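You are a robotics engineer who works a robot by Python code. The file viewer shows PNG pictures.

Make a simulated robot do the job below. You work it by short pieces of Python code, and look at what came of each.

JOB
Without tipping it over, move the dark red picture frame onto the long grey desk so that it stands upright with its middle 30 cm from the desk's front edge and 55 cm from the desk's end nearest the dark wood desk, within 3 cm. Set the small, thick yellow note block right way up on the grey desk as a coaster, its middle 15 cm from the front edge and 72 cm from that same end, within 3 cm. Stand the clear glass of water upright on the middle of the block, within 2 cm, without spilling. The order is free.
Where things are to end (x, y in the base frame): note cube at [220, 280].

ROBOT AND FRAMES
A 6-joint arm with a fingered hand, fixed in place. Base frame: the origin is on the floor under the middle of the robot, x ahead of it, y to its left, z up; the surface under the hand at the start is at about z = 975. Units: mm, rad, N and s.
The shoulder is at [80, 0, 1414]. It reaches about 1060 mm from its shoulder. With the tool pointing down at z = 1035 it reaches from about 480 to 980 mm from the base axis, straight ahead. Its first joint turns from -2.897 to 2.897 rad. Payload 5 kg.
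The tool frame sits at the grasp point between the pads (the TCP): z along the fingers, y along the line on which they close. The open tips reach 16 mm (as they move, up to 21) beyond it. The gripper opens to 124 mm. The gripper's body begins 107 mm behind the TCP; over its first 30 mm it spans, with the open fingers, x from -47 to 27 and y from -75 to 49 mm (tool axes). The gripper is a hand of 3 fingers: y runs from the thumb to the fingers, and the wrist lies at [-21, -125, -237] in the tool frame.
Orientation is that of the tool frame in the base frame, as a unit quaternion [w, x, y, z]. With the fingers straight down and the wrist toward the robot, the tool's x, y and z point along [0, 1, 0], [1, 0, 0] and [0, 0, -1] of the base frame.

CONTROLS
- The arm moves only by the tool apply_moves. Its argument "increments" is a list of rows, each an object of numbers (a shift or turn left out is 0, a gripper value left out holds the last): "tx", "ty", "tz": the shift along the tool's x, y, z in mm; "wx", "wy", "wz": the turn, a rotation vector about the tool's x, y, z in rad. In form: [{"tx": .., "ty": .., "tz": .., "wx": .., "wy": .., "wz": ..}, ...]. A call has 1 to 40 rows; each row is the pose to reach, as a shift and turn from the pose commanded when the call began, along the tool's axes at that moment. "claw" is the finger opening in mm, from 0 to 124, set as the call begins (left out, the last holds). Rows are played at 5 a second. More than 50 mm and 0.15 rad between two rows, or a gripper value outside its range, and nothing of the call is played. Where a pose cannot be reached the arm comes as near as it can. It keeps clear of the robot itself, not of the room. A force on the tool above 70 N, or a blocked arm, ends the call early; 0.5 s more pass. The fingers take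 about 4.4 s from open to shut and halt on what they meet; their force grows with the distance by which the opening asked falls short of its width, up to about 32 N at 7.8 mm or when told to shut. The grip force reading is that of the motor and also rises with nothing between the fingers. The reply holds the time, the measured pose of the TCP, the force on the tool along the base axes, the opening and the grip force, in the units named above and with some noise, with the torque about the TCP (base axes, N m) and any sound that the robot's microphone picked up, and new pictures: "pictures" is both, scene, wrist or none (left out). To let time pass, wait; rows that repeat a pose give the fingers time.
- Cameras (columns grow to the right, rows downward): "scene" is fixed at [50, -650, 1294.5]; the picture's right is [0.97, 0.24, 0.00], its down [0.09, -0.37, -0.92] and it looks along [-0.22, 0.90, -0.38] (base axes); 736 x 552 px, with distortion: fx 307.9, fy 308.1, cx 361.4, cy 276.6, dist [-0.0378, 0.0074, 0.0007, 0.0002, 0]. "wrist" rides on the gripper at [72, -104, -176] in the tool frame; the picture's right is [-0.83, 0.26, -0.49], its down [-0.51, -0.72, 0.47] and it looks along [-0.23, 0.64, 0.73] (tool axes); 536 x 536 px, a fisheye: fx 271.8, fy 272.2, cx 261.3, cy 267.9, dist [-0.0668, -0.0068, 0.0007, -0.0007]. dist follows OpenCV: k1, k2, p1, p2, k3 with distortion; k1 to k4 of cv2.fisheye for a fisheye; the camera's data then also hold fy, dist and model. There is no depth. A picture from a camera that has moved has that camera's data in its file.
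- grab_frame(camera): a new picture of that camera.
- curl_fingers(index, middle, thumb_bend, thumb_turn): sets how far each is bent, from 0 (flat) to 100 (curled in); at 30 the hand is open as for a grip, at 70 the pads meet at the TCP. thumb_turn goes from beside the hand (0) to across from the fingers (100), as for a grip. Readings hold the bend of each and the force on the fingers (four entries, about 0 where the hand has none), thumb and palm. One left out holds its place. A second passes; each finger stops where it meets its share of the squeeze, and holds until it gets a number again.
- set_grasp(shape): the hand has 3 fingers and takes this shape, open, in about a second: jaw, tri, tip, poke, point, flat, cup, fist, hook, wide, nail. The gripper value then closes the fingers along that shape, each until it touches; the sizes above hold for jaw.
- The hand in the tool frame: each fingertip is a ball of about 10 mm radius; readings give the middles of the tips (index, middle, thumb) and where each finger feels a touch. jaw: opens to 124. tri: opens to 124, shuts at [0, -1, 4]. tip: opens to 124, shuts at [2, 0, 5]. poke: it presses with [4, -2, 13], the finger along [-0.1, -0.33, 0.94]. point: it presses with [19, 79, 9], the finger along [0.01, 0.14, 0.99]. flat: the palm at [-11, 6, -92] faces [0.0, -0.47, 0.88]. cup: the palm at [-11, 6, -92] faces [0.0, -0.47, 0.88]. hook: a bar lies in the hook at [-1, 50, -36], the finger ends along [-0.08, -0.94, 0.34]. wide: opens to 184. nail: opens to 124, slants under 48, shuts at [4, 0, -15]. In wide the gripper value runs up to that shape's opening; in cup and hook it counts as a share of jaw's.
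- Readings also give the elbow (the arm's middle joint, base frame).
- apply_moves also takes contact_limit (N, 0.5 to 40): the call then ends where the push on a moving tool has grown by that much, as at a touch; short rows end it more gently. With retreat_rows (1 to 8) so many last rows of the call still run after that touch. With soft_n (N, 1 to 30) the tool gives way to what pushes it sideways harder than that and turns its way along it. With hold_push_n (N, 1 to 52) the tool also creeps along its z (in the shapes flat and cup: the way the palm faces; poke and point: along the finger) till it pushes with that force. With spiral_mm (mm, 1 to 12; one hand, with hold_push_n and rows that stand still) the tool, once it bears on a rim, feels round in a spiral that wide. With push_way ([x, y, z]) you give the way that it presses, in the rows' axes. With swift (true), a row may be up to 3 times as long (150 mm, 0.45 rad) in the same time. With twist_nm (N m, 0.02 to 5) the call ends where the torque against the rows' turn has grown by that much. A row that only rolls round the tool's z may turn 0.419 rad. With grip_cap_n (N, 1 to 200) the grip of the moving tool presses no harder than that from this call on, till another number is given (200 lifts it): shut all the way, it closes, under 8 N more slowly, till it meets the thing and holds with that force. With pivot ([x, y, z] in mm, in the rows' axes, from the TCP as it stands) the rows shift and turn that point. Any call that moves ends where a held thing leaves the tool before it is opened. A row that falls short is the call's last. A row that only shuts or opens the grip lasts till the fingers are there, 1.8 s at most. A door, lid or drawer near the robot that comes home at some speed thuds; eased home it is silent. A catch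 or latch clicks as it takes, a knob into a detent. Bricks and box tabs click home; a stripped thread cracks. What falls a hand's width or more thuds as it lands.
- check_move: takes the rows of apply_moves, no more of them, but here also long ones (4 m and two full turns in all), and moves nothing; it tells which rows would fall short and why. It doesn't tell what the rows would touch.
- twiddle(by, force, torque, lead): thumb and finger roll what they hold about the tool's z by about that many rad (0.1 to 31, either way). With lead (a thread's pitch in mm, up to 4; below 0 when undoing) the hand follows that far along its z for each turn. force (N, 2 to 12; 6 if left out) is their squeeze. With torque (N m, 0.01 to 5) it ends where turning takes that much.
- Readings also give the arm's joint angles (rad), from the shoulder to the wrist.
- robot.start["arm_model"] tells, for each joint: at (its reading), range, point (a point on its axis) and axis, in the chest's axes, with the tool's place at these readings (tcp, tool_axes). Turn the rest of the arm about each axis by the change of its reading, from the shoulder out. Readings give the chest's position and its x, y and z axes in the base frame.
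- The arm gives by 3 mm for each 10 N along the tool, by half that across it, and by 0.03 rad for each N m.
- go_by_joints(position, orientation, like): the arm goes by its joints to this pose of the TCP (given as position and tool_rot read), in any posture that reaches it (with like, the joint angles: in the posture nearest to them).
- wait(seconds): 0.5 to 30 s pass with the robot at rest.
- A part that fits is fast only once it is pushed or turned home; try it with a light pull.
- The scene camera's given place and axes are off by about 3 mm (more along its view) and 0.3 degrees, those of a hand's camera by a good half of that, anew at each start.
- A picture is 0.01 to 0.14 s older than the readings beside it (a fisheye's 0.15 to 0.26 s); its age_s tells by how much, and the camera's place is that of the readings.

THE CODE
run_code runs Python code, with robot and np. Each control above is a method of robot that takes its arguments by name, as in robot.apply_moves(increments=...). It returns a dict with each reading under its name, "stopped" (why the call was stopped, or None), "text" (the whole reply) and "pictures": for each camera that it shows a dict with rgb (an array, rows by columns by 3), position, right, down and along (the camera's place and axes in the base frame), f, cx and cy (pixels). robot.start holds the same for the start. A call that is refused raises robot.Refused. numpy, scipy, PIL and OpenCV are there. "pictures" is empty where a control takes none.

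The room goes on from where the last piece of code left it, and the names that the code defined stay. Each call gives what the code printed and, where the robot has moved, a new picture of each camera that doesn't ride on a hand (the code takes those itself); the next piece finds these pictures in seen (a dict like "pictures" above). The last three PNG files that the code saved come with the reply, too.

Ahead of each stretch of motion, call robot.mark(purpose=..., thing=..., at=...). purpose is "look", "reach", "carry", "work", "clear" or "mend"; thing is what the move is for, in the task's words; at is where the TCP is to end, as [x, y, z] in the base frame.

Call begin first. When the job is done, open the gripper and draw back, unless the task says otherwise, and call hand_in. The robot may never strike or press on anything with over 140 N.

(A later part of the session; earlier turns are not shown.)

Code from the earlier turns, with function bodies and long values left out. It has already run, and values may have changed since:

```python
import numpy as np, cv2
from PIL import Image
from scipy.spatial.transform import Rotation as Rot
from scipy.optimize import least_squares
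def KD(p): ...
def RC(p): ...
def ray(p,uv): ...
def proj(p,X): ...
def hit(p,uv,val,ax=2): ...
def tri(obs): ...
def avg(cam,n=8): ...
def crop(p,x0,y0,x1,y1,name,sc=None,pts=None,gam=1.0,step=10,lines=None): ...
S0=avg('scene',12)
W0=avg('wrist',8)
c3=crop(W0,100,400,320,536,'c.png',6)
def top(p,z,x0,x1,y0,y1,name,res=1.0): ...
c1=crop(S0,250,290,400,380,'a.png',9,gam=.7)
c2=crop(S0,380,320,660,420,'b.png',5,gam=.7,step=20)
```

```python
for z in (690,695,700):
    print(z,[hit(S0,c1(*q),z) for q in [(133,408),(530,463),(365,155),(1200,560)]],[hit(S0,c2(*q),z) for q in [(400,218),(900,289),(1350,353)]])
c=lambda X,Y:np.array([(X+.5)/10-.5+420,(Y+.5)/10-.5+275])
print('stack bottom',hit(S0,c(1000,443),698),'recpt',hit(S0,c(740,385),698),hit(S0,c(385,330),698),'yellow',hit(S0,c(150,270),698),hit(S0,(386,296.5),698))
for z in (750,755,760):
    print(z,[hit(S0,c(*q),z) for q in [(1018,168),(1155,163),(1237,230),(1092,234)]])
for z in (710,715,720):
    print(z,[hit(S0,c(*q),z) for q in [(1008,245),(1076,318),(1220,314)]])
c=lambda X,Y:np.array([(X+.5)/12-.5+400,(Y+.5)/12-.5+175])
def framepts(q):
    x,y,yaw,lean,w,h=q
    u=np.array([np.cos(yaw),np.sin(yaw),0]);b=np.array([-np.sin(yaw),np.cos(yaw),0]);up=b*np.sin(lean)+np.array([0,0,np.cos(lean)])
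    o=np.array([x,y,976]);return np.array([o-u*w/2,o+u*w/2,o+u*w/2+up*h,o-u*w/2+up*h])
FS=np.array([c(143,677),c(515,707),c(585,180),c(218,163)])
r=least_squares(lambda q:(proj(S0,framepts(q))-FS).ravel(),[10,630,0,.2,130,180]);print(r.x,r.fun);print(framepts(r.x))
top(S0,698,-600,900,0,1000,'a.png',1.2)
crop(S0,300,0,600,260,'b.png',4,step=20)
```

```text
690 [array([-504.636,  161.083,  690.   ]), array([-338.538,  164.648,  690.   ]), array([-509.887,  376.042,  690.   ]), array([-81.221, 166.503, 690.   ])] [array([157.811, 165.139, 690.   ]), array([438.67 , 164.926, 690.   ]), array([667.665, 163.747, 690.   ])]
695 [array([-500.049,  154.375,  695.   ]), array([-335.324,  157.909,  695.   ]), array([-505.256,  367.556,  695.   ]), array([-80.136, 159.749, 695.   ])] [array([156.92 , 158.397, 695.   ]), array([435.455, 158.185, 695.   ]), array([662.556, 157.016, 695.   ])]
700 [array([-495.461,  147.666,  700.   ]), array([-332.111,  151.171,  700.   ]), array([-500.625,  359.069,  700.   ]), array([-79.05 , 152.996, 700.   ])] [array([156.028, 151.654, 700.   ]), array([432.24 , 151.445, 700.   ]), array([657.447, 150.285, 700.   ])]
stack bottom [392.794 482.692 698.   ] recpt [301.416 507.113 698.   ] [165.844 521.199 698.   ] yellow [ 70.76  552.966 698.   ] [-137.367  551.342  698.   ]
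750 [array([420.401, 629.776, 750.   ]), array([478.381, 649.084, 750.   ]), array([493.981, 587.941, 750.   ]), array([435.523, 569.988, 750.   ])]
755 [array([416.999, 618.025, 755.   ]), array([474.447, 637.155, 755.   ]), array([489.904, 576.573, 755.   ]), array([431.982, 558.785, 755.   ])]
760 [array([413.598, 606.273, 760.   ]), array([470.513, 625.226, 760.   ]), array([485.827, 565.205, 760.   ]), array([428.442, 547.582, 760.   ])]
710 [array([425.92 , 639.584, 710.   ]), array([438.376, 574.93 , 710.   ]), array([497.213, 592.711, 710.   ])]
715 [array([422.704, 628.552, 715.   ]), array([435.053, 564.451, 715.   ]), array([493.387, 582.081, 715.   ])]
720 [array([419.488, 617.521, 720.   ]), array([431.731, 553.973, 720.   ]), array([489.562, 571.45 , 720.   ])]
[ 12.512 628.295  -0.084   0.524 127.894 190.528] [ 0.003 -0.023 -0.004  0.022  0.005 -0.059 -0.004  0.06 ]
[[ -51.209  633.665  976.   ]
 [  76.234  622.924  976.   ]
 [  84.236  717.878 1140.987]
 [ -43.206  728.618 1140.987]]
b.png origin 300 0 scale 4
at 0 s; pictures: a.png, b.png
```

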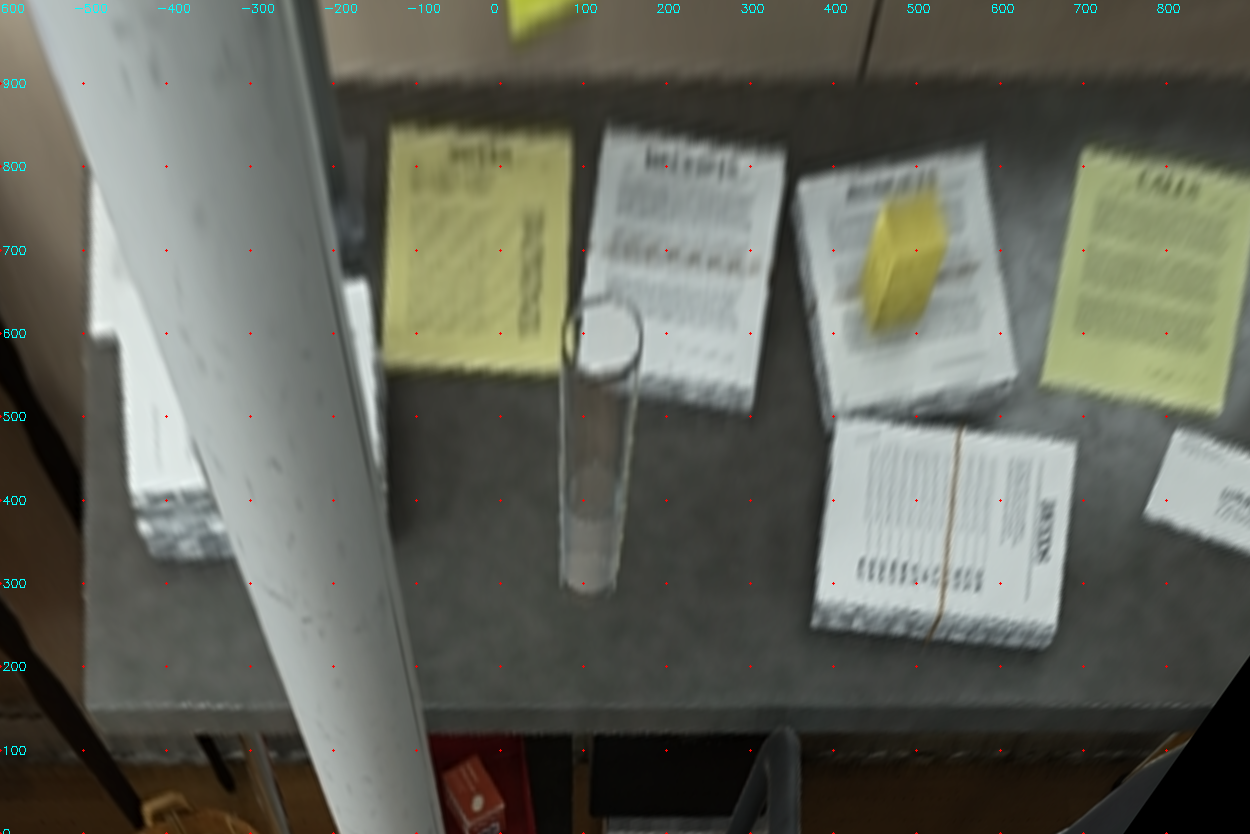

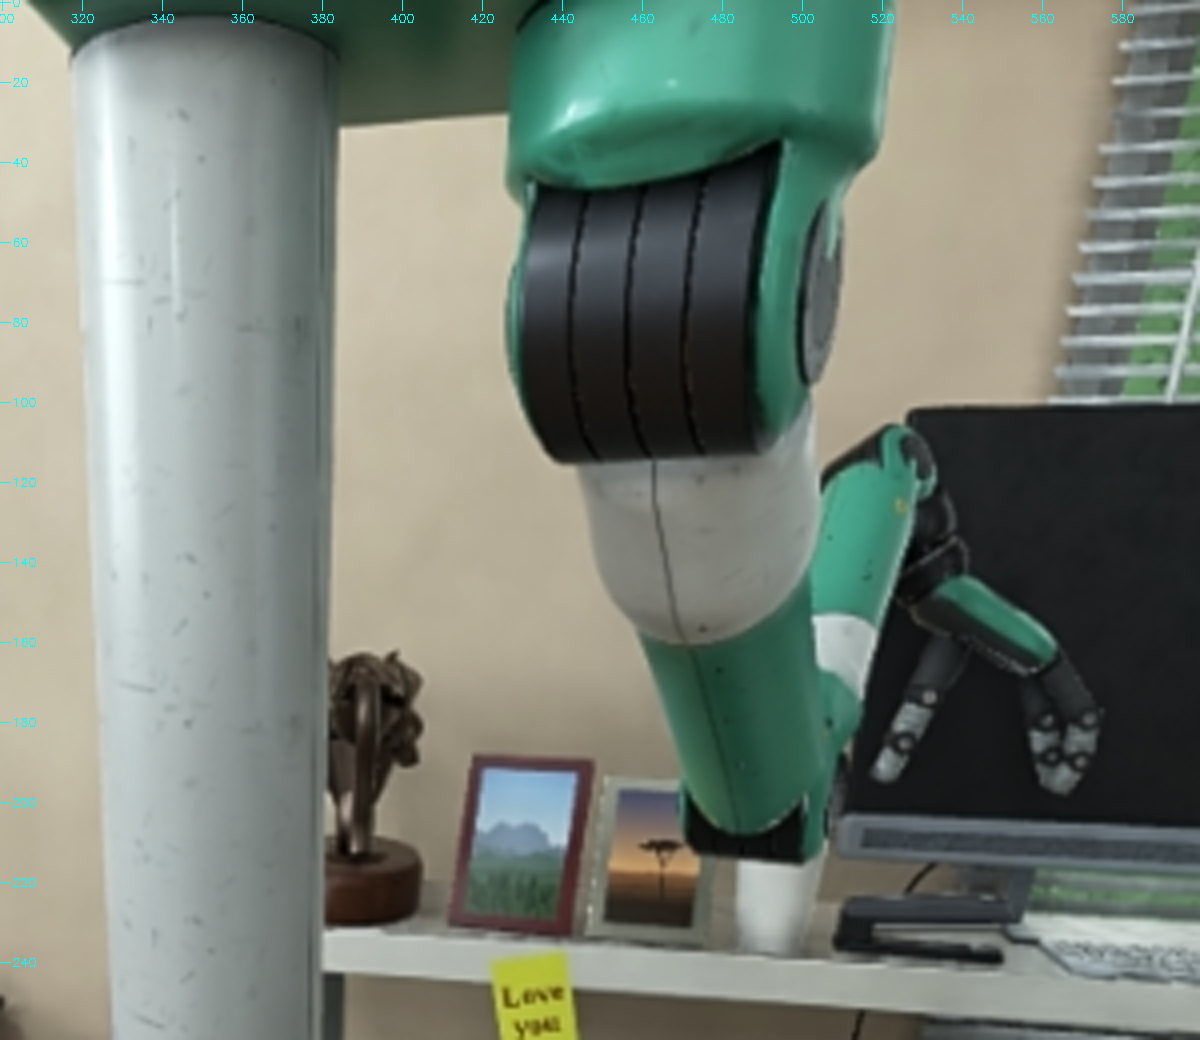

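```python
AM=robot.start['arm_model'];Q0=np.array(AM['at']);RNG=np.array(AM['range']);CH=np.array([0,0,1413.6])
PT=np.array(AM['point'])+CH;AX=np.array(AM['axis']);T0=np.array(AM['tcp'])+CH;R0=np.array(AM['tool_axes']).T
J=[0,1,3,4,5,6]
def fk(q):
    R=np.eye(3);t=np.zeros(3);pts=[]
    for i in range(7):
        pts.append(R@PT[i]+t)
        if i==2: continue
        Ri=Rot.from_rotvec(AX[i]/np.linalg.norm(AX[i])*(q[i]-Q0[i])).as_matrix()
        t=R@(PT[i]-Ri@PT[i])+t;R=R@Ri
    return R@T0+t,R@R0,np.array(pts)
def ik(p,R,q0):
    def full(x):
        q=np.zeros(7);q[J]=x;return q
    def f(x):
        a,b,_=fk(full(x));return np.r_[a-p,200*Rot.from_matrix(b@R.T).as_rotvec()]
    r=least_squares(f,np.clip(np.array(q0)[J],RNG[J,0]+1e-4,RNG[J,1]-1e-4),bounds=(RNG[J,0],RNG[J,1]))
    return full(r.x),np.linalg.norm(r.fun)
def q2R(q): return Rot.from_quat([q[1],q[2],q[3],q[0]]).as_matrix()
def Ryz(y,z):
    z=np.array(z,float);z/=np.linalg.norm(z);y=np.array(y,float);y-=z*(y@z);y/=np.linalg.norm(y);return np.c_[np.cross(y,z),y,z]
def Rdown(yaw,pitch=0,roll=0):
    # yaw: heading of tool y (deg); pitch about tool x (+: fingers point back toward thumb side); roll about tool y
    a=np.radians(yaw);return Ryz([np.cos(a),np.sin(a),0],[0,0,-1])@Rot.from_euler('XY',[pitch,roll],degrees=True).as_matrix()
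def show(p,R,q0=Q0):
    q,e=ik(np.array(p,float),R,q0);P=fk(q)[2];print(np.array(p),'z',R[:,2],'q',q,'err %.1f'%e,'elb',P[3].round(),'wr',P[5].round());return q
for pitch in (0,15,25,30):
    for p in ([20,700,1120],[20,720,1190],[20,480,1170],[52,480,850]): show(p,Rdown(86,pitch))
print('block')
for yaw in (17,):
  for roll in (30,45,55):
    show([453,598,742],Rdown(yaw,0,roll))
    for y2 in (-40,0,17,60,90): show([221,293,725],Rdown(y2,0,roll))
print('glass')
for yaw in (-90,-45,0,45,90,135,180):
    show([106,301,810],Rdown(yaw));show([221,293,850],Rdown(yaw))
```

```text
[  20  700 1120] z [ 0.  0. -1.] q [-1.653  0.687  0.     1.695 -0.093 -1.741  0.106] err 0.0 elb [  56.  293. 1118.] wr [  33.  574. 1357.]
[  20  720 1190] z [ 0.  0. -1.] q [-1.65   0.837  0.     1.628 -0.093 -1.824  0.096] err 0.0 elb [  53.  334. 1165.] wr [  33.  594. 1427.]
[  20  480 1170] z [ 0.  0. -1.] q [-1.709  0.326  0.     2.48  -0.146 -2.007  0.088] err 36.6 elb [  57.  169. 1033.] wr [  35.  326. 1368.]
[ 52 480 850] z [ 0.  0. -1.] q [-1.614 -0.106  0.     2.031 -0.071 -1.283  0.111] err 0.0 elb [ 80.  -5. 997.] wr [  65.  354. 1087.]
[  20  700 1120] z [-0.018 -0.258 -0.966] q [-1.638  0.85   0.     1.439 -0.054 -1.907  0.109] err 0.0 elb [  58.  337. 1170.] wr [  37.  640. 1382.]
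[  20  720 1190] z [-0.018 -0.258 -0.966] q [-1.636  0.999  0.     1.347 -0.054 -1.964  0.104] err 0.0 elb [  56.  370. 1223.] wr [  37.  660. 1452.]
[  20  480 1170] z [-0.018 -0.258 -0.966] q [-1.667  0.33   0.     2.408 -0.059 -2.007  0.115] err 81.4 elb [  64.  171. 1034.] wr [  46.  351. 1357.]
[ 52 480 850] z [-0.018 -0.258 -0.966] q [-1.597  0.064  0.     1.914 -0.036 -1.596  0.088] err 0.0 elb [  78.   66. 1002.] wr [  69.  420. 1112.]
[  20  700 1120] z [-0.029 -0.422 -0.906] q [-1.628  0.962  0.     1.221 -0.029 -1.975  0.113] err 0.0 elb [  59.  362. 1209.] wr [  40.  686. 1388.]
[  20  720 1190] z [-0.029 -0.422 -0.906] q [-1.627  1.117  0.     1.1   -0.028 -2.007  0.11 ] err 1.6 elb [  58.  390. 1268.] wr [  40.  707. 1457.]
[  20  480 1170] z [-0.029 -0.422 -0.906] q [-1.628  0.337  0.     2.353  0.026 -2.007  0.145] err 110.9 elb [  70.  174. 1035.] wr [  59.  370. 1349.]
[ 52 480 850] z [-0.029 -0.422 -0.906] q [-1.587  0.175  0.     1.793 -0.018 -1.76   0.081] err 0.0 elb [  78.  111. 1012.] wr [  72.  466. 1118.]
[  20  700 1120] z [-0.035 -0.499 -0.866] q [-1.624  1.023  0.     1.092 -0.016 -1.994  0.116] err 0.0 elb [  60.  374. 1232.] wr [  42.  709. 1388.]
[  20  720 1190] z [-0.035 -0.499 -0.866] q [-1.623  1.19   0.     0.938 -0.016 -2.007  0.112] err 3.0 elb [  59.  399. 1296.] wr [  42.  732. 1457.]
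[  20  480 1170] z [-0.035 -0.499 -0.866] q [-1.604  0.342  0.     2.321  0.081 -2.007  0.165] err 125.4 elb [  74.  176. 1036.] wr [  68.  381. 1345.]
[ 52 480 850] z [-0.035 -0.499 -0.866] q [-1.583  0.229  0.     1.721 -0.01  -1.828  0.079] err 0.0 elb [  78.  133. 1019.] wr [  74.  489. 1118.]
block
[453 598 742] z [-0.146  0.478 -0.866] q [-0.972  0.306  0.     1.118 -0.111 -0.622  0.917] err 0.0 elb [ 172.  134. 1030.] wr [374. 430. 937.]
[221 293 725] z [ 0.321  0.383 -0.866] q [-1.729 -0.309  0.     1.751 -0.775 -1.674  2.617] err 0.0 elb [  94.  -87. 1006.] wr [ 37. 268. 920.]
[221 293 725] z [ 0.     0.5   -0.866] q [-1.468 -0.574  0.     1.911 -0.777 -0.918  2.002] err 0.0 elb [  60. -191. 1044.] wr [ 96. 156. 920.]
[221 293 725] z [-0.146  0.478 -0.866] q [-1.113 -0.613  0.     1.927 -0.324 -0.544  1.205] err 0.0 elb [ -11. -185. 1052.] wr [142. 125. 920.]
[221 293 725] z [-0.433  0.25  -0.866] q [-0.532 -0.407  0.     1.82   0.795 -1.124 -0.588] err 0.0 elb [ -30.  -65. 1017.] wr [277. 116. 920.]
[221 293 725] z [-0.5    0.    -0.866] q [-0.544 -0.183  0.     1.647  0.807 -1.527 -0.912] err 0.0 elb [ 49. -19. 999.] wr [358. 168. 920.]
[453 598 742] z [-0.207  0.676 -0.707] q [-0.899  0.265  0.     1.058  0.344 -0.377  0.622] err 0.0 elb [ 171.  115. 1024.] wr [387. 386. 895.]
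[221 293 725] z [ 0.455  0.542 -0.707] q [-1.872 -0.342  0.     1.656 -0.93  -1.621  2.95 ] err 0.0 elb [ 110.  -97. 1010.] wr [  8. 233. 878.]
[221 293 725] z [ 0.     0.707 -0.707] q [-1.425 -0.633  0.     1.809 -1.081 -0.621  2.442] err 0.0 elb [  49. -211. 1056.] wr [ 96. 110. 878.]
[221 293 725] z [-0.207  0.676 -0.707] q [-0.826 -0.633  0.     1.809  0.714 -0.285  0.207] err 0.0 elb [ -65. -157. 1056.] wr [155.  81. 878.]
[221 293 725] z [-0.612  0.354 -0.707] q [-0.375 -0.317  0.     1.638  1.006 -1.313 -0.671] err 0.0 elb [  -5.  -34. 1007.] wr [317.  93. 878.]
[221 293 725] z [-0.707  0.    -0.707] q [-0.479 -0.06   0.     1.409  0.924 -1.665 -0.88 ] err 0.0 elb [ 93.   7. 997.] wr [404. 168. 878.]
[453 598 742] z [-0.239  0.783 -0.574] q [-0.859  0.27   0.     0.95   1.044 -0.273  0.02 ] err 0.0 elb [ 177.  112. 1024.] wr [394. 364. 861.]
[221 293 725] z [ 0.527  0.628 -0.574] q [-1.89  -0.352  0.     1.634 -1.003 -1.595  3.002] err 22.9 elb [ 113. -101. 1011.] wr [  6. 223. 868.]
[221 293 725] z [ 0.     0.819 -0.574] q [-1.386 -0.637  0.     1.702 -1.495 -0.492  2.936] err 0.0 elb [  41. -211. 1057.] wr [ 96.  86. 844.]
[221 293 725] z [-0.239  0.783 -0.574] q [-0.621 -0.611  0.     1.694  1.478 -0.445 -0.543] err 0.0 elb [ -87. -120. 1051.] wr [162.  59. 844.]
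[221 293 725] z [-0.709  0.41  -0.574] q [-0.306 -0.25   0.     1.486  1.119 -1.417 -0.697] err 0.0 elb [  19.  -19. 1002.] wr [338.  81. 844.]
[221 293 725] z [-0.819  0.    -0.574] q [-0.451  0.027  0.     1.214  0.993 -1.733 -0.868] err 0.0 elb [ 126.   22. 1000.] wr [428. 168. 844.]
glass
[106 301 810] z [ 0.  0. -1.] q [-1.53  -0.227  0.     1.998 -0.037 -2.007  3.002] err 94.3 elb [  78.  -55. 1001.] wr [  93.  314. 1035.]
[221 293 850] z [ 0.  0. -1.] q [-1.288 -0.227  0.     2.082 -0.253 -2.007  2.709] err 102.8 elb [  65.  -53. 1001.] wr [ 166.  297. 1066.]
[106 301 810] z [ 0.  0. -1.] q [-1.752 -0.239  0.     2.011 -0.43  -2.007  2.34 ] err 60.7 elb [  91.  -59. 1001.] wr [  24.  304. 1036.]
[221 293 850] z [ 0.  0. -1.] q [-1.446 -0.217  0.     2.097 -0.597 -2.007  1.946] err 46.5 elb [  74.  -50. 1000.] wr [ 119.  310. 1074.]
[106 301 810] z [ 0.  0. -1.] q [-1.911 -0.266  0.     2.064 -0.659 -1.956  1.704] err 0.0 elb [ 104.  -67. 1003.] wr [ -19.  280. 1047.]
[221 293 850] z [ 0.  0. -1.] q [-1.511 -0.31   0.     2.209 -0.664 -1.796  1.323] err 0.0 elb [  75.  -89. 1007.] wr [  96.  272. 1088.]
[106 301 810] z [ 0.  0. -1.] q [-1.805 -0.506  0.     2.227 -0.55  -1.377  1.032] err 0.0 elb [ 119. -162. 1032.] wr [  33.  198. 1048.]
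[221 293 850] z [ 0.  0. -1.] q [-1.227 -0.5    0.     2.332 -0.275 -1.246  0.451] err 0.0 elb [  25. -155. 1031.] wr [ 148.  190. 1088.]
[106 301 810] z [ 0.  0. -1.] q [-1.308 -0.562  0.     2.256  0.179 -1.072 -0.298] err 0.0 elb [  31. -181. 1042.] wr [ 127.  176. 1047.]
[221 293 850] z [ 0.  0. -1.] q [-0.803 -0.411  0.     2.279  0.439 -1.39  -0.741] err 0.0 elb [ -10.  -93. 1018.] wr [ 242.  168. 1087.]
[106 301 810] z [ 0.  0. -1.] q [-1.055 -0.353  0.     2.13   0.619 -1.578 -1.233] err 0.0 elb [  28.  -92. 1011.] wr [ 209.  228. 1047.]
[221 293 850] z [ 0.  0. -1.] q [-0.733 -0.168  0.     2.09   0.683 -1.88  -1.394] err 0.0 elb [ 57. -20. 998.] wr [ 324.  220. 1087.]
[106 301 810] z [ 0.  0. -1.] q [-0.214 -0.72   0.     2.14   0.757 -1.799  3.002] err 210.0 elb [-158.  -52. 1076.] wr [191.  24. 981.]
[221 293 850] z [ 0.  0. -1.] q [-0.358 -0.37   0.     2.091  0.608 -2.007  3.002] err 207.7 elb [ -26.  -40. 1013.] wr [ 321.   90. 1028.]
at 0 s; pictures: none, as the robot has not moved
```

```python
for lean in (10,18,28):
  for roll in (-60,-45,-30,0,30,45,60):
    out=[]
    for p in ([20,700,1120],[20,600,1135],[20,510,1135],[40,480,1050],[52,480,850]):
        q,e=ik(np.array(p,float),Rdown(86,lean,roll),[-1.6,.6,0,1.7,0,-1.7,0]);out.append('%.2f/%3.0f'%(q[5],e))
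    print(lean,roll,Rdown(86,lean,roll)[:,2],out)
```

```text
10 -60 [ 0.858 -0.147 -0.492] ['-1.66/  0', '-1.81/  0', '-1.92/  0', '-1.85/  0', '-1.58/  0']
10 -45 [ 0.697 -0.172 -0.696] ['-1.74/  0', '-1.92/  0', '-2.01/  6', '-1.93/  0', '-1.57/  0']
10 -30 [ 0.488 -0.185 -0.853] ['-1.81/  0', '-2.01/  1', '-2.01/ 28', '-2.01/  1', '-1.56/  0']
10 0 [-0.012 -0.173 -0.985] ['-1.86/  0', '-2.01/ 17', '-2.01/ 44', '-2.01/ 10', '-1.50/  0']
10 30 [-0.509 -0.115 -0.853] ['-1.74/  0', '-1.93/  0', '-2.01/  9', '-1.90/  0', '-1.42/  0']
10 45 [-0.714 -0.073 -0.696] ['-1.62/  0', '-1.79/  0', '-1.90/  0', '-1.77/  0', '-1.39/  0']
10 60 [-0.87  -0.026 -0.492] ['-1.49/  0', '-1.63/  0', '-1.72/  0', '-1.64/  0', '-1.37/  0']
18 -60 [ 0.853 -0.215 -0.476] ['-1.72/  0', '-1.89/  0', '-2.00/  0', '-1.93/  0', '-1.64/  0']
18 -45 [ 0.69  -0.267 -0.672] ['-1.81/  0', '-2.00/  0', '-2.01/ 27', '-2.01/  5', '-1.66/  0']
18 -30 [ 0.48  -0.302 -0.824] ['-1.88/  0', '-2.01/ 21', '-2.01/ 50', '-2.01/ 23', '-1.67/  0']
18 0 [-0.022 -0.308 -0.951] ['-1.93/  0', '-2.01/ 39', '-2.01/ 67', '-2.01/ 33', '-1.65/  0']
18 30 [-0.517 -0.232 -0.824] ['-1.82/  0', '-2.01/  5', '-2.01/ 30', '-2.01/  3', '-1.55/  0']
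18 45 [-0.721 -0.169 -0.672] ['-1.71/  0', '-1.89/  0', '-2.01/  0', '-1.89/  0', '-1.50/  0']
18 60 [-0.875 -0.094 -0.476] ['-1.58/  0', '-1.73/  0', '-1.83/  0', '-1.74/  0', '-1.45/  0']
28 -60 [ 0.848 -0.295 -0.441] ['-1.79/  0', '-1.98/  0', '-2.01/ 21', '-2.01/  4', '-1.72/  0']
28 -45 [ 0.682 -0.38  -0.624] ['-1.87/  0', '-2.01/ 22', '-2.01/ 52', '-2.01/ 30', '-1.76/  0']
28 -30 [ 0.47  -0.44  -0.765] ['-1.93/  0', '-2.01/ 47', '-2.01/ 77', '-2.01/ 50', '-1.80/  0']
28 0 [-0.033 -0.468 -0.883] ['-1.99/  0', '-2.01/ 66', '-2.01/ 96', '-2.01/ 62', '-1.80/  0']
28 30 [-0.527 -0.371 -0.765] ['-1.91/  0', '-2.01/ 29', '-2.01/ 54', '-2.01/ 29', '-1.70/  0']
28 45 [-0.729 -0.282 -0.624] ['-1.81/  0', '-2.00/  0', '-2.01/ 23', '-2.01/  3', '-1.63/  0']
28 60 [-0.88  -0.174 -0.441] ['-1.68/  0', '-1.84/  0', '-1.95/  0', '-1.87/  0', '-1.55/  0']
at 0 s; pictures: none, as the robot has not moved
```

```python
from scipy.interpolate import CubicSpline, PchipInterpolator
from scipy.spatial.transform import RotationSpline
CMD=[np.array(robot.start['position']),q2R(robot.start['tool_rot'])];LAST=robot.start
CMD=[np.array([414.6,618.2,1151.7]),Rdown(0)]
def path(wps,v=35,w=.11,start=None,n=None,ramp=3):
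    s0=start or CMD
    P=np.array([s0[0]]+[a for a,b in wps],float);Rs=Rot.from_matrix([s0[1]]+[b for a,b in wps])
    rv=(Rs[0].inv()*Rs).as_rotvec()
    d=np.maximum(np.linalg.norm(np.diff(P,axis=0),axis=1)/v,(Rs[:-1].inv()*Rs[1:]).magnitude()/w)+1e-6
    t=np.r_[0,np.cumsum(d)];f=PchipInterpolator(t,np.c_[P,rv])
    n=n or int(np.ceil(t[-1]+ramp))
    k=np.arange(n)+.5;sp=np.sin(np.pi/2*np.minimum(1,np.minimum(k,n-k)/ramp));u=np.cumsum(sp)/sp.sum()*t[-1]
    return [(a[:3],(Rs[0]*Rot.from_rotvec(a[3:])).as_matrix()) for a in f(u)]
def rows(poses):
    out=[]
    for p,R in poses:
        t=CMD[1].T@(p-CMD[0]);r=Rot.from_matrix(CMD[1].T@R).as_rotvec()
        out.append(dict(zip(['tx','ty','tz','wx','wy','wz'],map(float,np.r_[t,r]))))
    return out
def rep(r):
    print({k:r[k] for k in ['stopped','time','position','tool_rot','wrist_force','torque','finger_gap','gripper_force','finger forces','fingertips','joint angles'] if k in r})
def go(poses,**kw):
    global LAST
    r=robot.apply_moves(increments=rows(poses),**kw);LAST=r
    if r['stopped']: CMD[:]=[np.array(r['position']),q2R(r['tool_rot'])];print(r['text'])
    else: CMD[:]=[np.array(poses[-1][0]),poses[-1][1]];rep(r)
    print('err',np.array(r['position'])-poses[-1][0],Rot.from_matrix(q2R(r['tool_rot'])@poses[-1][1].T).as_rotvec())
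    return r
Rs_=q2R(robot.start['tool_rot']);CR=Rs_.T@RC(W0);CP=np.array([72,-104,-176.])
def camat(p,R):
    c=dict(W0);c['position']=p+R@CP;M=R@CR;c['right'],c['down'],c['along']=M.T;return c
def handsph(gap=124):
    g=gap/2+10;L=[]
    def seg(a,b,r0,r1,n=5):
        for s in np.linspace(0,1,n):L.append(np.r_[np.array(a)*(1-s)+np.array(b)*s,r0*(1-s)+r1*s])
    k=40+.5*(g-10)+8
    for x in (9,-16):
        seg([x,g,4],[x*1.2,k,-40],11,13);seg([x*1.2,k,-40],[x*1.2,36,-85],13,18)
    seg([0,-g,2],[0,-25-.55*(g-10),-50],11,14);seg([0,-25-.55*(g-10),-50],[0,-35,-115],14,22)
    seg([-6,25,-95],[-10,-45,-140],32,38);seg([-10,-45,-140],[-21,-125,-237],38,42)
    L.append([72,-104,-176,30]);return np.array(L)
def body(p,R,q,gap):
    H=handsph(gap);S=np.c_[H[:,:3]@R.T+p,H[:,3]];P=fk(q)[2]
    A=[np.r_[P[3]*(1-s)+P[5]*s,55-12*s] for s in np.linspace(0,1,9)]+[np.r_[P[1]*(1-s)+P[3]*s,60] for s in np.linspace(.3,1,6)]
    return np.r_[S,A]
BOX=dict(shelf=([-230,579,935],[1700,850,975]),monitor=([335,695,1040],[1100,770,1520]),mug=([210,575,975],[310,690,1125]),frame2=([85,620,975],[215,720,1128]),
 statue=([-230,630,975],[-85,790,1250]),note=([5,574,850],[90,581,965]),desk=([-500,153,670],[1700,900,699]),glass=([68,263,699],[144,339,840]),
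 deeds=([365,215,699],[670,460,722]),stack=([350,480,699],[620,800,717]),column=([-190,-60,0],[-65,60,1500]),wall=([-900,930,0],[2000,990,2000]),chair=([300,-420,0],[800,-150,1050]))
def clear(poses,gap=124,boxes=None,q=None,extra=None,verbose=False):
    boxes=boxes or BOX;q=np.array(LAST['joint angles']) if q is None else q;best={k:(1e9,0) for k in boxes};me=0;mq=0
    for i,(p,R) in enumerate(poses):
        qn,e=ik(p,R,q);me=max(me,e);mq=max(mq,np.abs(qn-q).max());q=qn;S=body(p,R,q,gap)
        if extra is not None:S=np.r_[S,np.c_[extra[:,:3]@R.T+p,extra[:,3]]]
        if verbose:print(i,p.round(),q,round(e,1))
        for k,(a,b) in boxes.items():
            d=(np.linalg.norm(np.maximum(0,np.maximum(np.array(a)-S[:,:3],S[:,:3]-np.array(b))),axis=1)-S[:,3]).min()
            if d<best[k][0]:best[k]=(int(d),i)
    print(len(poses),'rows; ik err %.1f max dq %.2f'%(me,mq),'q end',q,{k:v for k,v in best.items() if v[0]<90});return q
Rg=Rdown(86,22,50)
PP=path([([300,590,1215],(Rot.from_matrix(CMD[1])*Rot.from_rotvec(.5*Rot.from_matrix(CMD[1].T@Rg).as_rotvec())).as_matrix()),([150,660,1255],Rg)])
clear(PP,100,verbose=True)
FP=framepts([12.5,628,-.08,.45,128,185])
for i,(p,R) in enumerate(PP):
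    c=camat(p,R);print(i,c['position'].round(),proj(c,FP).round().ravel(),'block',proj(c,[453,598,750]).round(),'glass',proj(c,[106,301,800]).round())
```

```text
0 [ 411.  616. 1154.] [-1.228  0.838  0.     1.502 -0.646 -1.991  0.834] 0.0
1 [ 403.  610. 1161.] [-1.217  0.82   0.     1.57  -0.588 -2.007  0.789] 3.2
2 [ 390.  603. 1169.] [-1.203  0.79   0.     1.657 -0.506 -2.007  0.741] 12.8
3 [ 376.  598. 1178.] [-1.186  0.764  0.     1.733 -0.411 -2.007  0.706] 22.0
4 [ 362.  595. 1186.] [-1.166  0.742  0.     1.794 -0.302 -2.007  0.686] 30.2
5 [ 347.  592. 1194.] [-1.142  0.726  0.     1.842 -0.178 -2.007  0.679] 37.1
6 [ 332.  591. 1202.] [-1.114  0.714  0.     1.874 -0.042 -2.007  0.682] 42.4
7 [ 316.  590. 1209.] [-1.087  0.708  0.     1.891  0.099 -2.007  0.693] 45.9
8 [ 300.  590. 1215.] [-1.062  0.706  0.     1.894  0.237 -2.007  0.706] 47.5
9 [ 283.  591. 1221.] [-1.045  0.711  0.     1.883  0.365 -2.007  0.718] 47.1
10 [ 266.  595. 1227.] [-1.039  0.724  0.     1.856  0.476 -2.007  0.728] 44.5
11 [ 248.  602. 1232.] [-1.042  0.744  0.     1.815  0.572 -2.007  0.732] 39.9
12 [ 229.  610. 1238.] [-1.054  0.77   0.     1.764  0.653 -2.007  0.73 ] 33.8
13 [ 210.  621. 1243.] [-1.072  0.801  0.     1.702  0.722 -2.007  0.721] 26.1
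14 [ 190.  633. 1247.] [-1.096  0.837  0.     1.628  0.78  -2.007  0.703] 17.2
15 [ 170.  646. 1251.] [-1.123  0.876  0.     1.547  0.828 -2.007  0.676] 7.5
16 [ 155.  656. 1254.] [-1.144  0.908  0.     1.479  0.86  -2.006  0.65 ] 0.0
17 [ 150.  660. 1255.] [-1.15   0.914  0.     1.457  0.876 -1.994  0.638] 0.0
18 rows; ik err 47.5 max dq 0.14 q end [-1.15   0.914  0.     1.457  0.876 -1.994  0.638] {'monitor': (-1, 0), 'mug': (38, 0), 'frame2': (70, 13)}
0 [ 309.  685. 1332.] [112. 559. 124. 535.  68. 540.  83. 538.] block [184. 365.] glass [263. 528.]
1 [ 304.  670. 1344.] [ 96. 544. 112. 519.  46. 518.  56. 526.] block [190. 357.] glass [255. 524.]
2 [ 297.  651. 1359.] [ 79. 523. 101. 497.  26. 487.  27. 505.] block [200. 347.] glass [247. 518.]
3 [ 291.  634. 1374.] [ 68. 501.  96. 475.  17. 455.   7. 480.] block [212. 337.] glass [241. 510.]
4 [ 286.  620. 1388.] [ 63. 479.  96. 453.  16. 425.  -3. 454.] block [226. 329.] glass [238. 503.]
5 [ 282.  606. 1400.] [ 63. 458. 101. 433.  22. 398.  -6. 428.] block [242. 323.] glass [237. 495.]
6 [ 278.  595. 1411.] [ 67. 438. 109. 415.  33. 374.  -2. 403.] block [259. 318.] glass [238. 488.]
7 [ 274.  585. 1421.] [ 75. 420. 120. 399.  47. 352.   6. 381.] block [277. 314.] glass [241. 482.]
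8 [ 271.  577. 1429.] [ 86. 403. 133. 385.  65. 333.  18. 360.] block [295. 312.] glass [245. 476.]
9 [ 268.  571. 1436.] [ 99. 389. 149. 373.  84. 318.  34. 342.] block [315. 311.] glass [251. 472.]
10 [ 264.  569. 1442.] [114. 377. 166. 365. 106. 306.  51. 328.] block [335. 313.] glass [259. 469.]
11 [ 261.  570. 1446.] [131. 369. 185. 359. 130. 298.  71. 316.] block [356. 317.] glass [267. 467.]
12 [ 257.  575. 1450.] [149. 363. 205. 356. 154. 294.  92. 308.] block [376. 324.] glass [276. 468.]
13 [ 253.  582. 1452.] [168. 359. 226. 356. 178. 293. 113. 303.] block [396. 332.] glass [285. 470.]
14 [ 248.  593. 1452.] [187. 358. 246. 359. 203. 295. 135. 301.] block [416. 343.] glass [294. 474.]
15 [ 242.  606. 1452.] [206. 360. 265. 365. 227. 300. 156. 301.] block [433. 356.] glass [302. 480.]
16 [ 238.  616. 1451.] [219. 363. 279. 370. 244. 306. 172. 303.] block [445. 366.] glass [307. 484.]
17 [ 236.  621. 1450.] [224. 364. 284. 372. 250. 309. 177. 304.] block [449. 370.] glass [308. 486.]
at 0 s; pictures: none, as the robot has not moved
```

```python
def jpath(qs,n,ramp=3,q0=None):
    qa=ik(CMD[0],CMD[1],np.array(LAST['joint angles']))[0] if q0 is None else q0
    Q=np.array([qa]+list(qs));t=np.r_[0,np.cumsum(np.linalg.norm(np.diff(Q,axis=0),axis=1))];f=PchipInterpolator(t,Q)
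    k=np.arange(n)+.5;sp=np.sin(np.pi/2*np.minimum(1,np.minimum(k,n-k)/ramp));u=np.cumsum(sp)/sp.sum()*t[-1]
    return [(fk(q)[0],Rot.from_matrix(fk(q)[1]).as_matrix()) for q in f(u)]
q1=show([150,665,1195],Rdown(80,18,46))
PP=jpath([q1],17)
clear(PP,100,verbose=True)
for i,(p,R) in enumerate(PP):
    c=camat(p,R);print(i,c['position'].round(),proj(c,FP).round().ravel(),'block',proj(c,[453,598,750]).round(),'glass',proj(c,[106,301,800]).round())
print(robot.check_move(increments=rows(PP))['text'])
```

```text
[ 150  665 1195] z [-0.746 -0.086 -0.661] q [-1.166  0.78   0.     1.565  0.755 -1.89   0.58 ] err 0.0 elb [ 206.  294. 1147.] wr [ 320.  561. 1376.]
0 [ 411.  621. 1150.] [-1.232  0.842  0.     1.478 -0.643 -1.979  0.848] 0.0
1 [ 400.  629. 1144.] [-1.229  0.839  0.     1.482 -0.575 -1.974  0.835] 0.0
2 [ 385.  639. 1139.] [-1.224  0.835  0.     1.488 -0.482 -1.968  0.817] 0.0
3 [ 368.  649. 1134.] [-1.22   0.831  0.     1.494 -0.387 -1.962  0.799] 0.0
4 [ 351.  657. 1131.] [-1.215  0.827  0.     1.5   -0.291 -1.956  0.78 ] 0.0
5 [ 332.  665. 1129.] [-1.211  0.822  0.     1.506 -0.195 -1.95   0.762] 0.0
6 [ 314.  671. 1130.] [-1.206  0.818  0.     1.512 -0.1   -1.944  0.743] 0.0
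7 [ 294.  676. 1131.] [-1.202  0.814  0.     1.518 -0.004 -1.938  0.725] 0.0
8 [ 275.  679. 1134.] [-1.197  0.81   0.     1.524  0.092 -1.932  0.707] 0.0
9 [ 256.  682. 1139.] [-1.193  0.805  0.     1.53   0.187 -1.926  0.688] 0.0
10 [ 236.  682. 1145.] [-1.188  0.801  0.     1.536  0.283 -1.92   0.67 ] 0.0
11 [ 218.  682. 1153.] [-1.184  0.797  0.     1.542  0.379 -1.914  0.652] 0.0
12 [ 199.  680. 1162.] [-1.18   0.793  0.     1.548  0.475 -1.908  0.633] 0.0
13 [ 182.  676. 1172.] [-1.175  0.788  0.     1.554  0.57  -1.902  0.615] 0.0
14 [ 165.  671. 1183.] [-1.171  0.784  0.     1.56   0.663 -1.896  0.597] 0.0
15 [ 154.  667. 1192.] [-1.168  0.781  0.     1.564  0.73  -1.892  0.584] 0.0
16 [ 150.  665. 1195.] [-1.166  0.78   0.     1.565  0.755 -1.89   0.58 ] 0.0
17 rows; ik err 0.0 max dq 0.10 q end [-1.166  0.78   0.     1.565  0.755 -1.89   0.58 ] {'monitor': (-23, 8), 'mug': (5, 3), 'frame2': (0, 13)}
0 [ 308.  690. 1328.] [115. 560. 128. 537.  73. 543.  87. 540.] block [187. 365.] glass [265. 528.]
1 [ 302.  690. 1328.] [106. 552. 124. 527.  62. 533.  70. 534.] block [199. 358.] glass [264. 525.]
2 [ 293.  690. 1328.] [ 96. 538. 121. 514.  50. 516.  49. 524.] block [216. 350.] glass [263. 522.]
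3 [ 284.  688. 1330.] [ 88. 523. 120. 499.  41. 497.  31. 509.] block [234. 343.] glass [263. 519.]
4 [ 275.  686. 1332.] [ 83. 508. 122. 485.  38. 477.  17. 492.] block [253. 338.] glass [263. 516.]
5 [ 267.  682. 1335.] [ 82. 492. 127. 470.  39. 456.   8. 472.] block [272. 334.] glass [264. 513.]
6 [ 259.  678. 1339.] [ 83. 477. 134. 457.  44. 434.   5. 452.] block [291. 332.] glass [266. 510.]
7 [ 251.  673. 1344.] [ 88. 461. 143. 444.  54. 413.   6. 431.] block [311. 332.] glass [268. 508.]
8 [ 244.  667. 1349.] [ 95. 446. 154. 432.  67. 393.  12. 410.] block [330. 333.] glass [271. 506.]
9 [ 238.  661. 1354.] [104. 433. 167. 421.  84. 374.  21. 390.] block [348. 336.] glass [274. 505.]
10 [ 232.  653. 1360.] [115. 420. 181. 412. 103. 358.  35. 371.] block [367. 340.] glass [278. 504.]
11 [ 227.  645. 1367.] [129. 408. 196. 404. 124. 343.  52. 354.] block [384. 345.] glass [282. 504.]
12 [ 223.  636. 1373.] [144. 398. 212. 397. 148. 330.  71. 338.] block [401. 351.] glass [286. 504.]
13 [ 220.  627. 1380.] [160. 390. 229. 392. 172. 320.  93. 325.] block [416. 359.] glass [290. 505.]
14 [ 219.  617. 1386.] [177. 383. 245. 388. 195. 313. 115. 315.] block [431. 367.] glass [294. 506.]
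15 [ 218.  610. 1391.] [190. 379. 258. 387. 213. 308. 132. 308.] block [441. 373.] glass [297. 507.]
16 [ 218.  607. 1393.] [195. 378. 262. 386. 219. 307. 139. 306.] block [444. 376.] glass [298. 508.]
every row is in reach
fingertips at the last pose, as now bent (base frame): [[153.0, 734.0, 1177.0], [169.0, 727.0, 1158.0], [137.0, 597.0, 1216.0]]
at 0 s; pictures: scene
```

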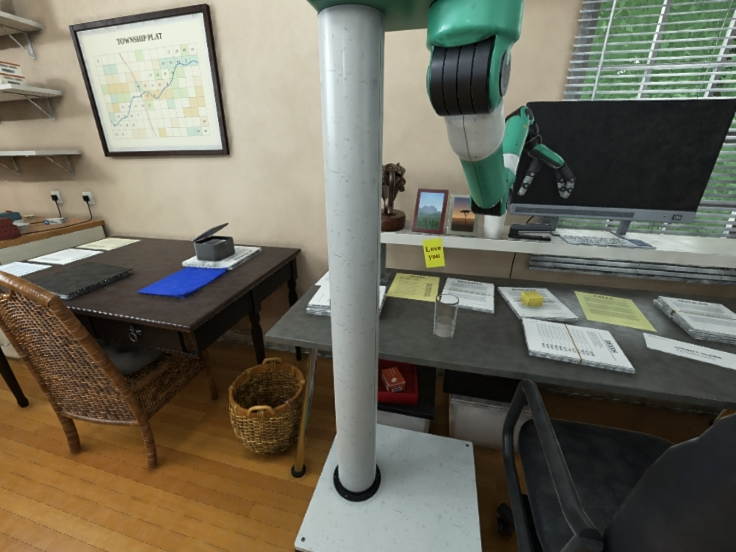

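```python
def dists(S,boxes):
    return np.array([(np.linalg.norm(np.maximum(0,np.maximum(np.array(a)-S[:,:3],S[:,:3]-np.array(b))),axis=1)+np.minimum(0,np.maximum(np.array(a)-S[:,:3],S[:,:3]-np.array(b)).max(1))-S[:,3]).min() for a,b in boxes.values()])
def plan(qb,gap=124,margin=40,boxes=None,extra=None,v=35,w=.11,ramp=3,qa=None):
    boxes=boxes or BOX
    if qa is None: qa=ik(CMD[0],CMD[1],np.array(LAST['joint angles']))[0]
    def SS(p,R,q):
        S=body(p,R,q,gap)
        return S if extra is None else np.r_[S,np.c_[extra[:,:3]@R.T+p,extra[:,3]]]
    da=dists(SS(*fk(qa)[:2],qa),boxes);db=dists(SS(*fk(qb)[:2],qb),boxes)
    def curve(x,s):
        a=qa+(qb-qa)/3;b=qa+(qb-qa)*2/3;a=a.copy();b=b.copy();a[J]+=x[:6];b[J]+=x[6:];s=s[:,None]
        return (1-s)**3*qa+3*(1-s)**2*s*a+3*(1-s)*s*s*b+s**3*qb
    ss=np.linspace(0,1,17)
    def f(x):
        Q=curve(x,ss);F=[fk(q) for q in Q];P=np.array([a[0] for a in F]);Rr=np.array([a[1] for a in F])
        res=[np.diff(P,axis=0).ravel(),150*np.diff(Rr,axis=0).ravel(),60*np.diff(Q,axis=0).ravel(),5000*np.maximum(0,RNG[J,0]+.025-Q[:,J]).ravel(),5000*np.maximum(0,Q[:,J]-RNG[J,1]+.025).ravel()]
        for s,q,a in zip(ss,Q,F):
            m=np.minimum(margin,np.minimum(da+200*s,db+200*(1-s)))
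            res.append(4*np.maximum(0,m-dists(SS(a[0],a[1],q),boxes)))
        return np.concatenate(res)
    x=least_squares(f,np.zeros(12),max_nfev=25,diff_step=None).x
    sf=np.linspace(0,1,81);Q=curve(x,sf);F=[fk(q) for q in Q];P=np.array([a[0] for a in F]);Rr=Rot.from_matrix([a[1] for a in F])
    d=np.maximum(np.maximum(np.linalg.norm(np.diff(P,axis=0),axis=1)/v,(Rr[:-1].inv()*Rr[1:]).magnitude()/w),np.abs(np.diff(Q,axis=0)).max(1)/.16);t=np.r_[0,np.cumsum(d)];n=int(np.ceil(t[-1]+ramp))
    k=np.arange(n)+.5;sp=np.sin(np.pi/2*np.minimum(1,np.minimum(k,n-k)/ramp));u=np.cumsum(sp)/sp.sum()*t[-1]
    return [(fk(q)[0],Rot.from_matrix(fk(q)[1]).as_matrix()) for q in curve(x,np.interp(u,t,sf))]
q1=show([125,670,1215],Rdown(82,16,46))
PP=plan(q1,90,45)
clear(PP,90,verbose=True)
for i,(p,R) in enumerate(PP):
    c=camat(p,R);print(i,c['position'].round(),proj(c,FP).round().ravel(),'block',proj(c,[453,598,750]).round(),'glass',proj(c,[106,301,800]).round())
```

```text
[ 125  670 1215] z [-0.739 -0.089 -0.668] q [-1.203  0.8    0.     1.585  0.762 -1.889  0.589] err 0.0 elb [ 197.  303. 1153.] wr [ 298.  566. 1393.]
0 [ 413.  617. 1154.] [-1.229  0.835  0.     1.506 -0.648 -1.98   0.841] 0.0
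1 [ 407.  615. 1161.] [-1.219  0.811  0.     1.582 -0.592 -1.979  0.812] 0.0
2 [ 396.  612. 1170.] [-1.205  0.779  0.     1.68  -0.513 -1.979  0.781] 0.0
3 [ 383.  608. 1178.] [-1.192  0.746  0.     1.774 -0.425 -1.979  0.757] 0.0
4 [ 366.  605. 1185.] [-1.18   0.716  0.     1.858 -0.332 -1.98   0.74 ] 0.0
5 [ 347.  602. 1192.] [-1.17   0.687  0.     1.931 -0.234 -1.981  0.731] 0.0
6 [ 326.  600. 1197.] [-1.161  0.662  0.     1.991 -0.132 -1.982  0.727] 0.0
7 [ 303.  598. 1201.] [-1.154  0.642  0.     2.035 -0.027 -1.982  0.728] 0.0
8 [ 279.  598. 1204.] [-1.15   0.627  0.     2.062  0.079 -1.981  0.731] 0.0
9 [ 254.  599. 1206.] [-1.147  0.62   0.     2.07   0.183 -1.979  0.735] 0.0
10 [ 231.  602. 1207.] [-1.148  0.619  0.     2.058  0.284 -1.974  0.736] 0.0
11 [ 209.  608. 1207.] [-1.151  0.628  0.     2.026  0.381 -1.968  0.733] 0.0
12 [ 189.  615. 1208.] [-1.156  0.644  0.     1.975  0.471 -1.958  0.723] 0.0
13 [ 171.  625. 1208.] [-1.164  0.669  0.     1.905  0.555 -1.946  0.705] 0.0
14 [ 154.  638. 1210.] [-1.175  0.704  0.     1.816  0.632 -1.93   0.678] 0.0
15 [ 139.  652. 1212.] [-1.188  0.747  0.     1.71   0.7   -1.911  0.64 ] 0.0
16 [ 129.  665. 1214.] [-1.199  0.784  0.     1.62   0.746 -1.895  0.604] 0.0
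17 [ 125.  670. 1215.] [-1.203  0.8    0.     1.585  0.762 -1.889  0.589] 0.0
18 rows; ik err 0.0 max dq 0.11 q end [-1.203  0.8    0.     1.585  0.762 -1.889  0.589] {'monitor': (-1, 0), 'mug': (43, 1), 'frame2': (44, 13)}
0 [ 309.  684. 1332.] [114. 561. 127. 538.  70. 541.  85. 538.] block [186. 368.] glass [265. 530.]
1 [ 302.  668. 1343.] [104. 552. 120. 529.  53. 525.  63. 529.] block [195. 368.] glass [265. 531.]
2 [ 293.  646. 1357.] [ 91. 540. 113. 516.  34. 501.  37. 514.] block [208. 368.] glass [264. 533.]
3 [ 281.  623. 1369.] [ 82. 526. 110. 502.  24. 475.  16. 494.] block [223. 367.] glass [264. 534.]
4 [ 269.  600. 1379.] [ 76. 511. 110. 488.  21. 449.   3. 473.] block [238. 367.] glass [265. 534.]
5 [ 256.  579. 1387.] [ 75. 496. 114. 473.  26. 423.  -3. 450.] block [255. 365.] glass [266. 533.]
6 [ 244.  559. 1393.] [ 77. 480. 121. 458.  37. 399.  -1. 427.] block [273. 363.] glass [268. 531.]
7 [ 231.  543. 1398.] [ 83. 463. 132. 443.  53. 376.   7. 404.] block [292. 361.] glass [271. 528.]
8 [ 221.  531. 1402.] [ 93. 447. 147. 429.  73. 356.  19. 383.] block [312. 358.] glass [274. 525.]
9 [ 211.  523. 1404.] [106. 432. 163. 416.  96. 338.  35. 364.] block [332. 356.] glass [279. 521.]
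10 [ 204.  521. 1406.] [120. 419. 180. 405. 119. 324.  54. 348.] block [352. 354.] glass [284. 517.]
11 [ 199.  524. 1407.] [135. 407. 198. 395. 143. 312.  73. 333.] block [371. 354.] glass [289. 513.]
12 [ 196.  532. 1408.] [151. 397. 217. 389. 167. 304.  92. 322.] block [390. 355.] glass [294. 511.]
13 [ 194.  545. 1408.] [167. 389. 234. 385. 189. 300. 111. 314.] block [407. 358.] glass [298. 509.]
14 [ 194.  562. 1409.] [182. 384. 251. 384. 210. 301. 129. 310.] block [424. 365.] glass [301. 509.]
15 [ 194.  583. 1410.] [197. 382. 265. 387. 230. 306. 146. 309.] block [437. 374.] glass [303. 510.]
16 [ 194.  601. 1411.] [207. 383. 275. 391. 243. 313. 157. 310.] block [446. 383.] glass [303. 511.]
17 [ 194.  608. 1411.] [210. 383. 279. 393. 248. 316. 162. 311.] block [449. 387.] glass [303. 512.]
at 0 s; pictures: none, as the robot has not moved
```

```python
robot.mark(purpose='reach',thing='dark red picture frame',at=[125,670,1215])
r=go(PP,claw=76)
W1=avg('wrist',8);S1=avg('scene',6)
Image.fromarray(W1['rgb']).resize((1072,1072),Image.LANCZOS).save('w.png')
c1=crop(W1,120,260,360,480,'a.png',5)
```

```text
{'stopped': None, 'time': 4.1, 'position': [123.8, 670.0, 1214.6], 'tool_rot': [-0.394, 0.118, 0.906, -0.102], 'wrist_force': [-0.7, 0.4, -0.1], 'torque': [0.01, -0.04, 0.01], 'finger_gap': 76.1, 'gripper_force': 0.1, 'finger forces': [0.0, 0.0, 0.0, 0.0, 0.0, 0.1], 'fingertips': [[7.8, 48.2, 5.2], [-16.0, 48.4, 5.2], [0.0, -49.4, 4.0]], 'joint angles': [-1.206, 0.799, 0.0, 1.587, 0.759, -1.89, 0.59]}
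err [-1.2 -0.  -0.4] [-0.002 -0.002  0.001]
a.png origin 120 260 scale 5
at 4 s; pictures: scene, w.png, a.png
```

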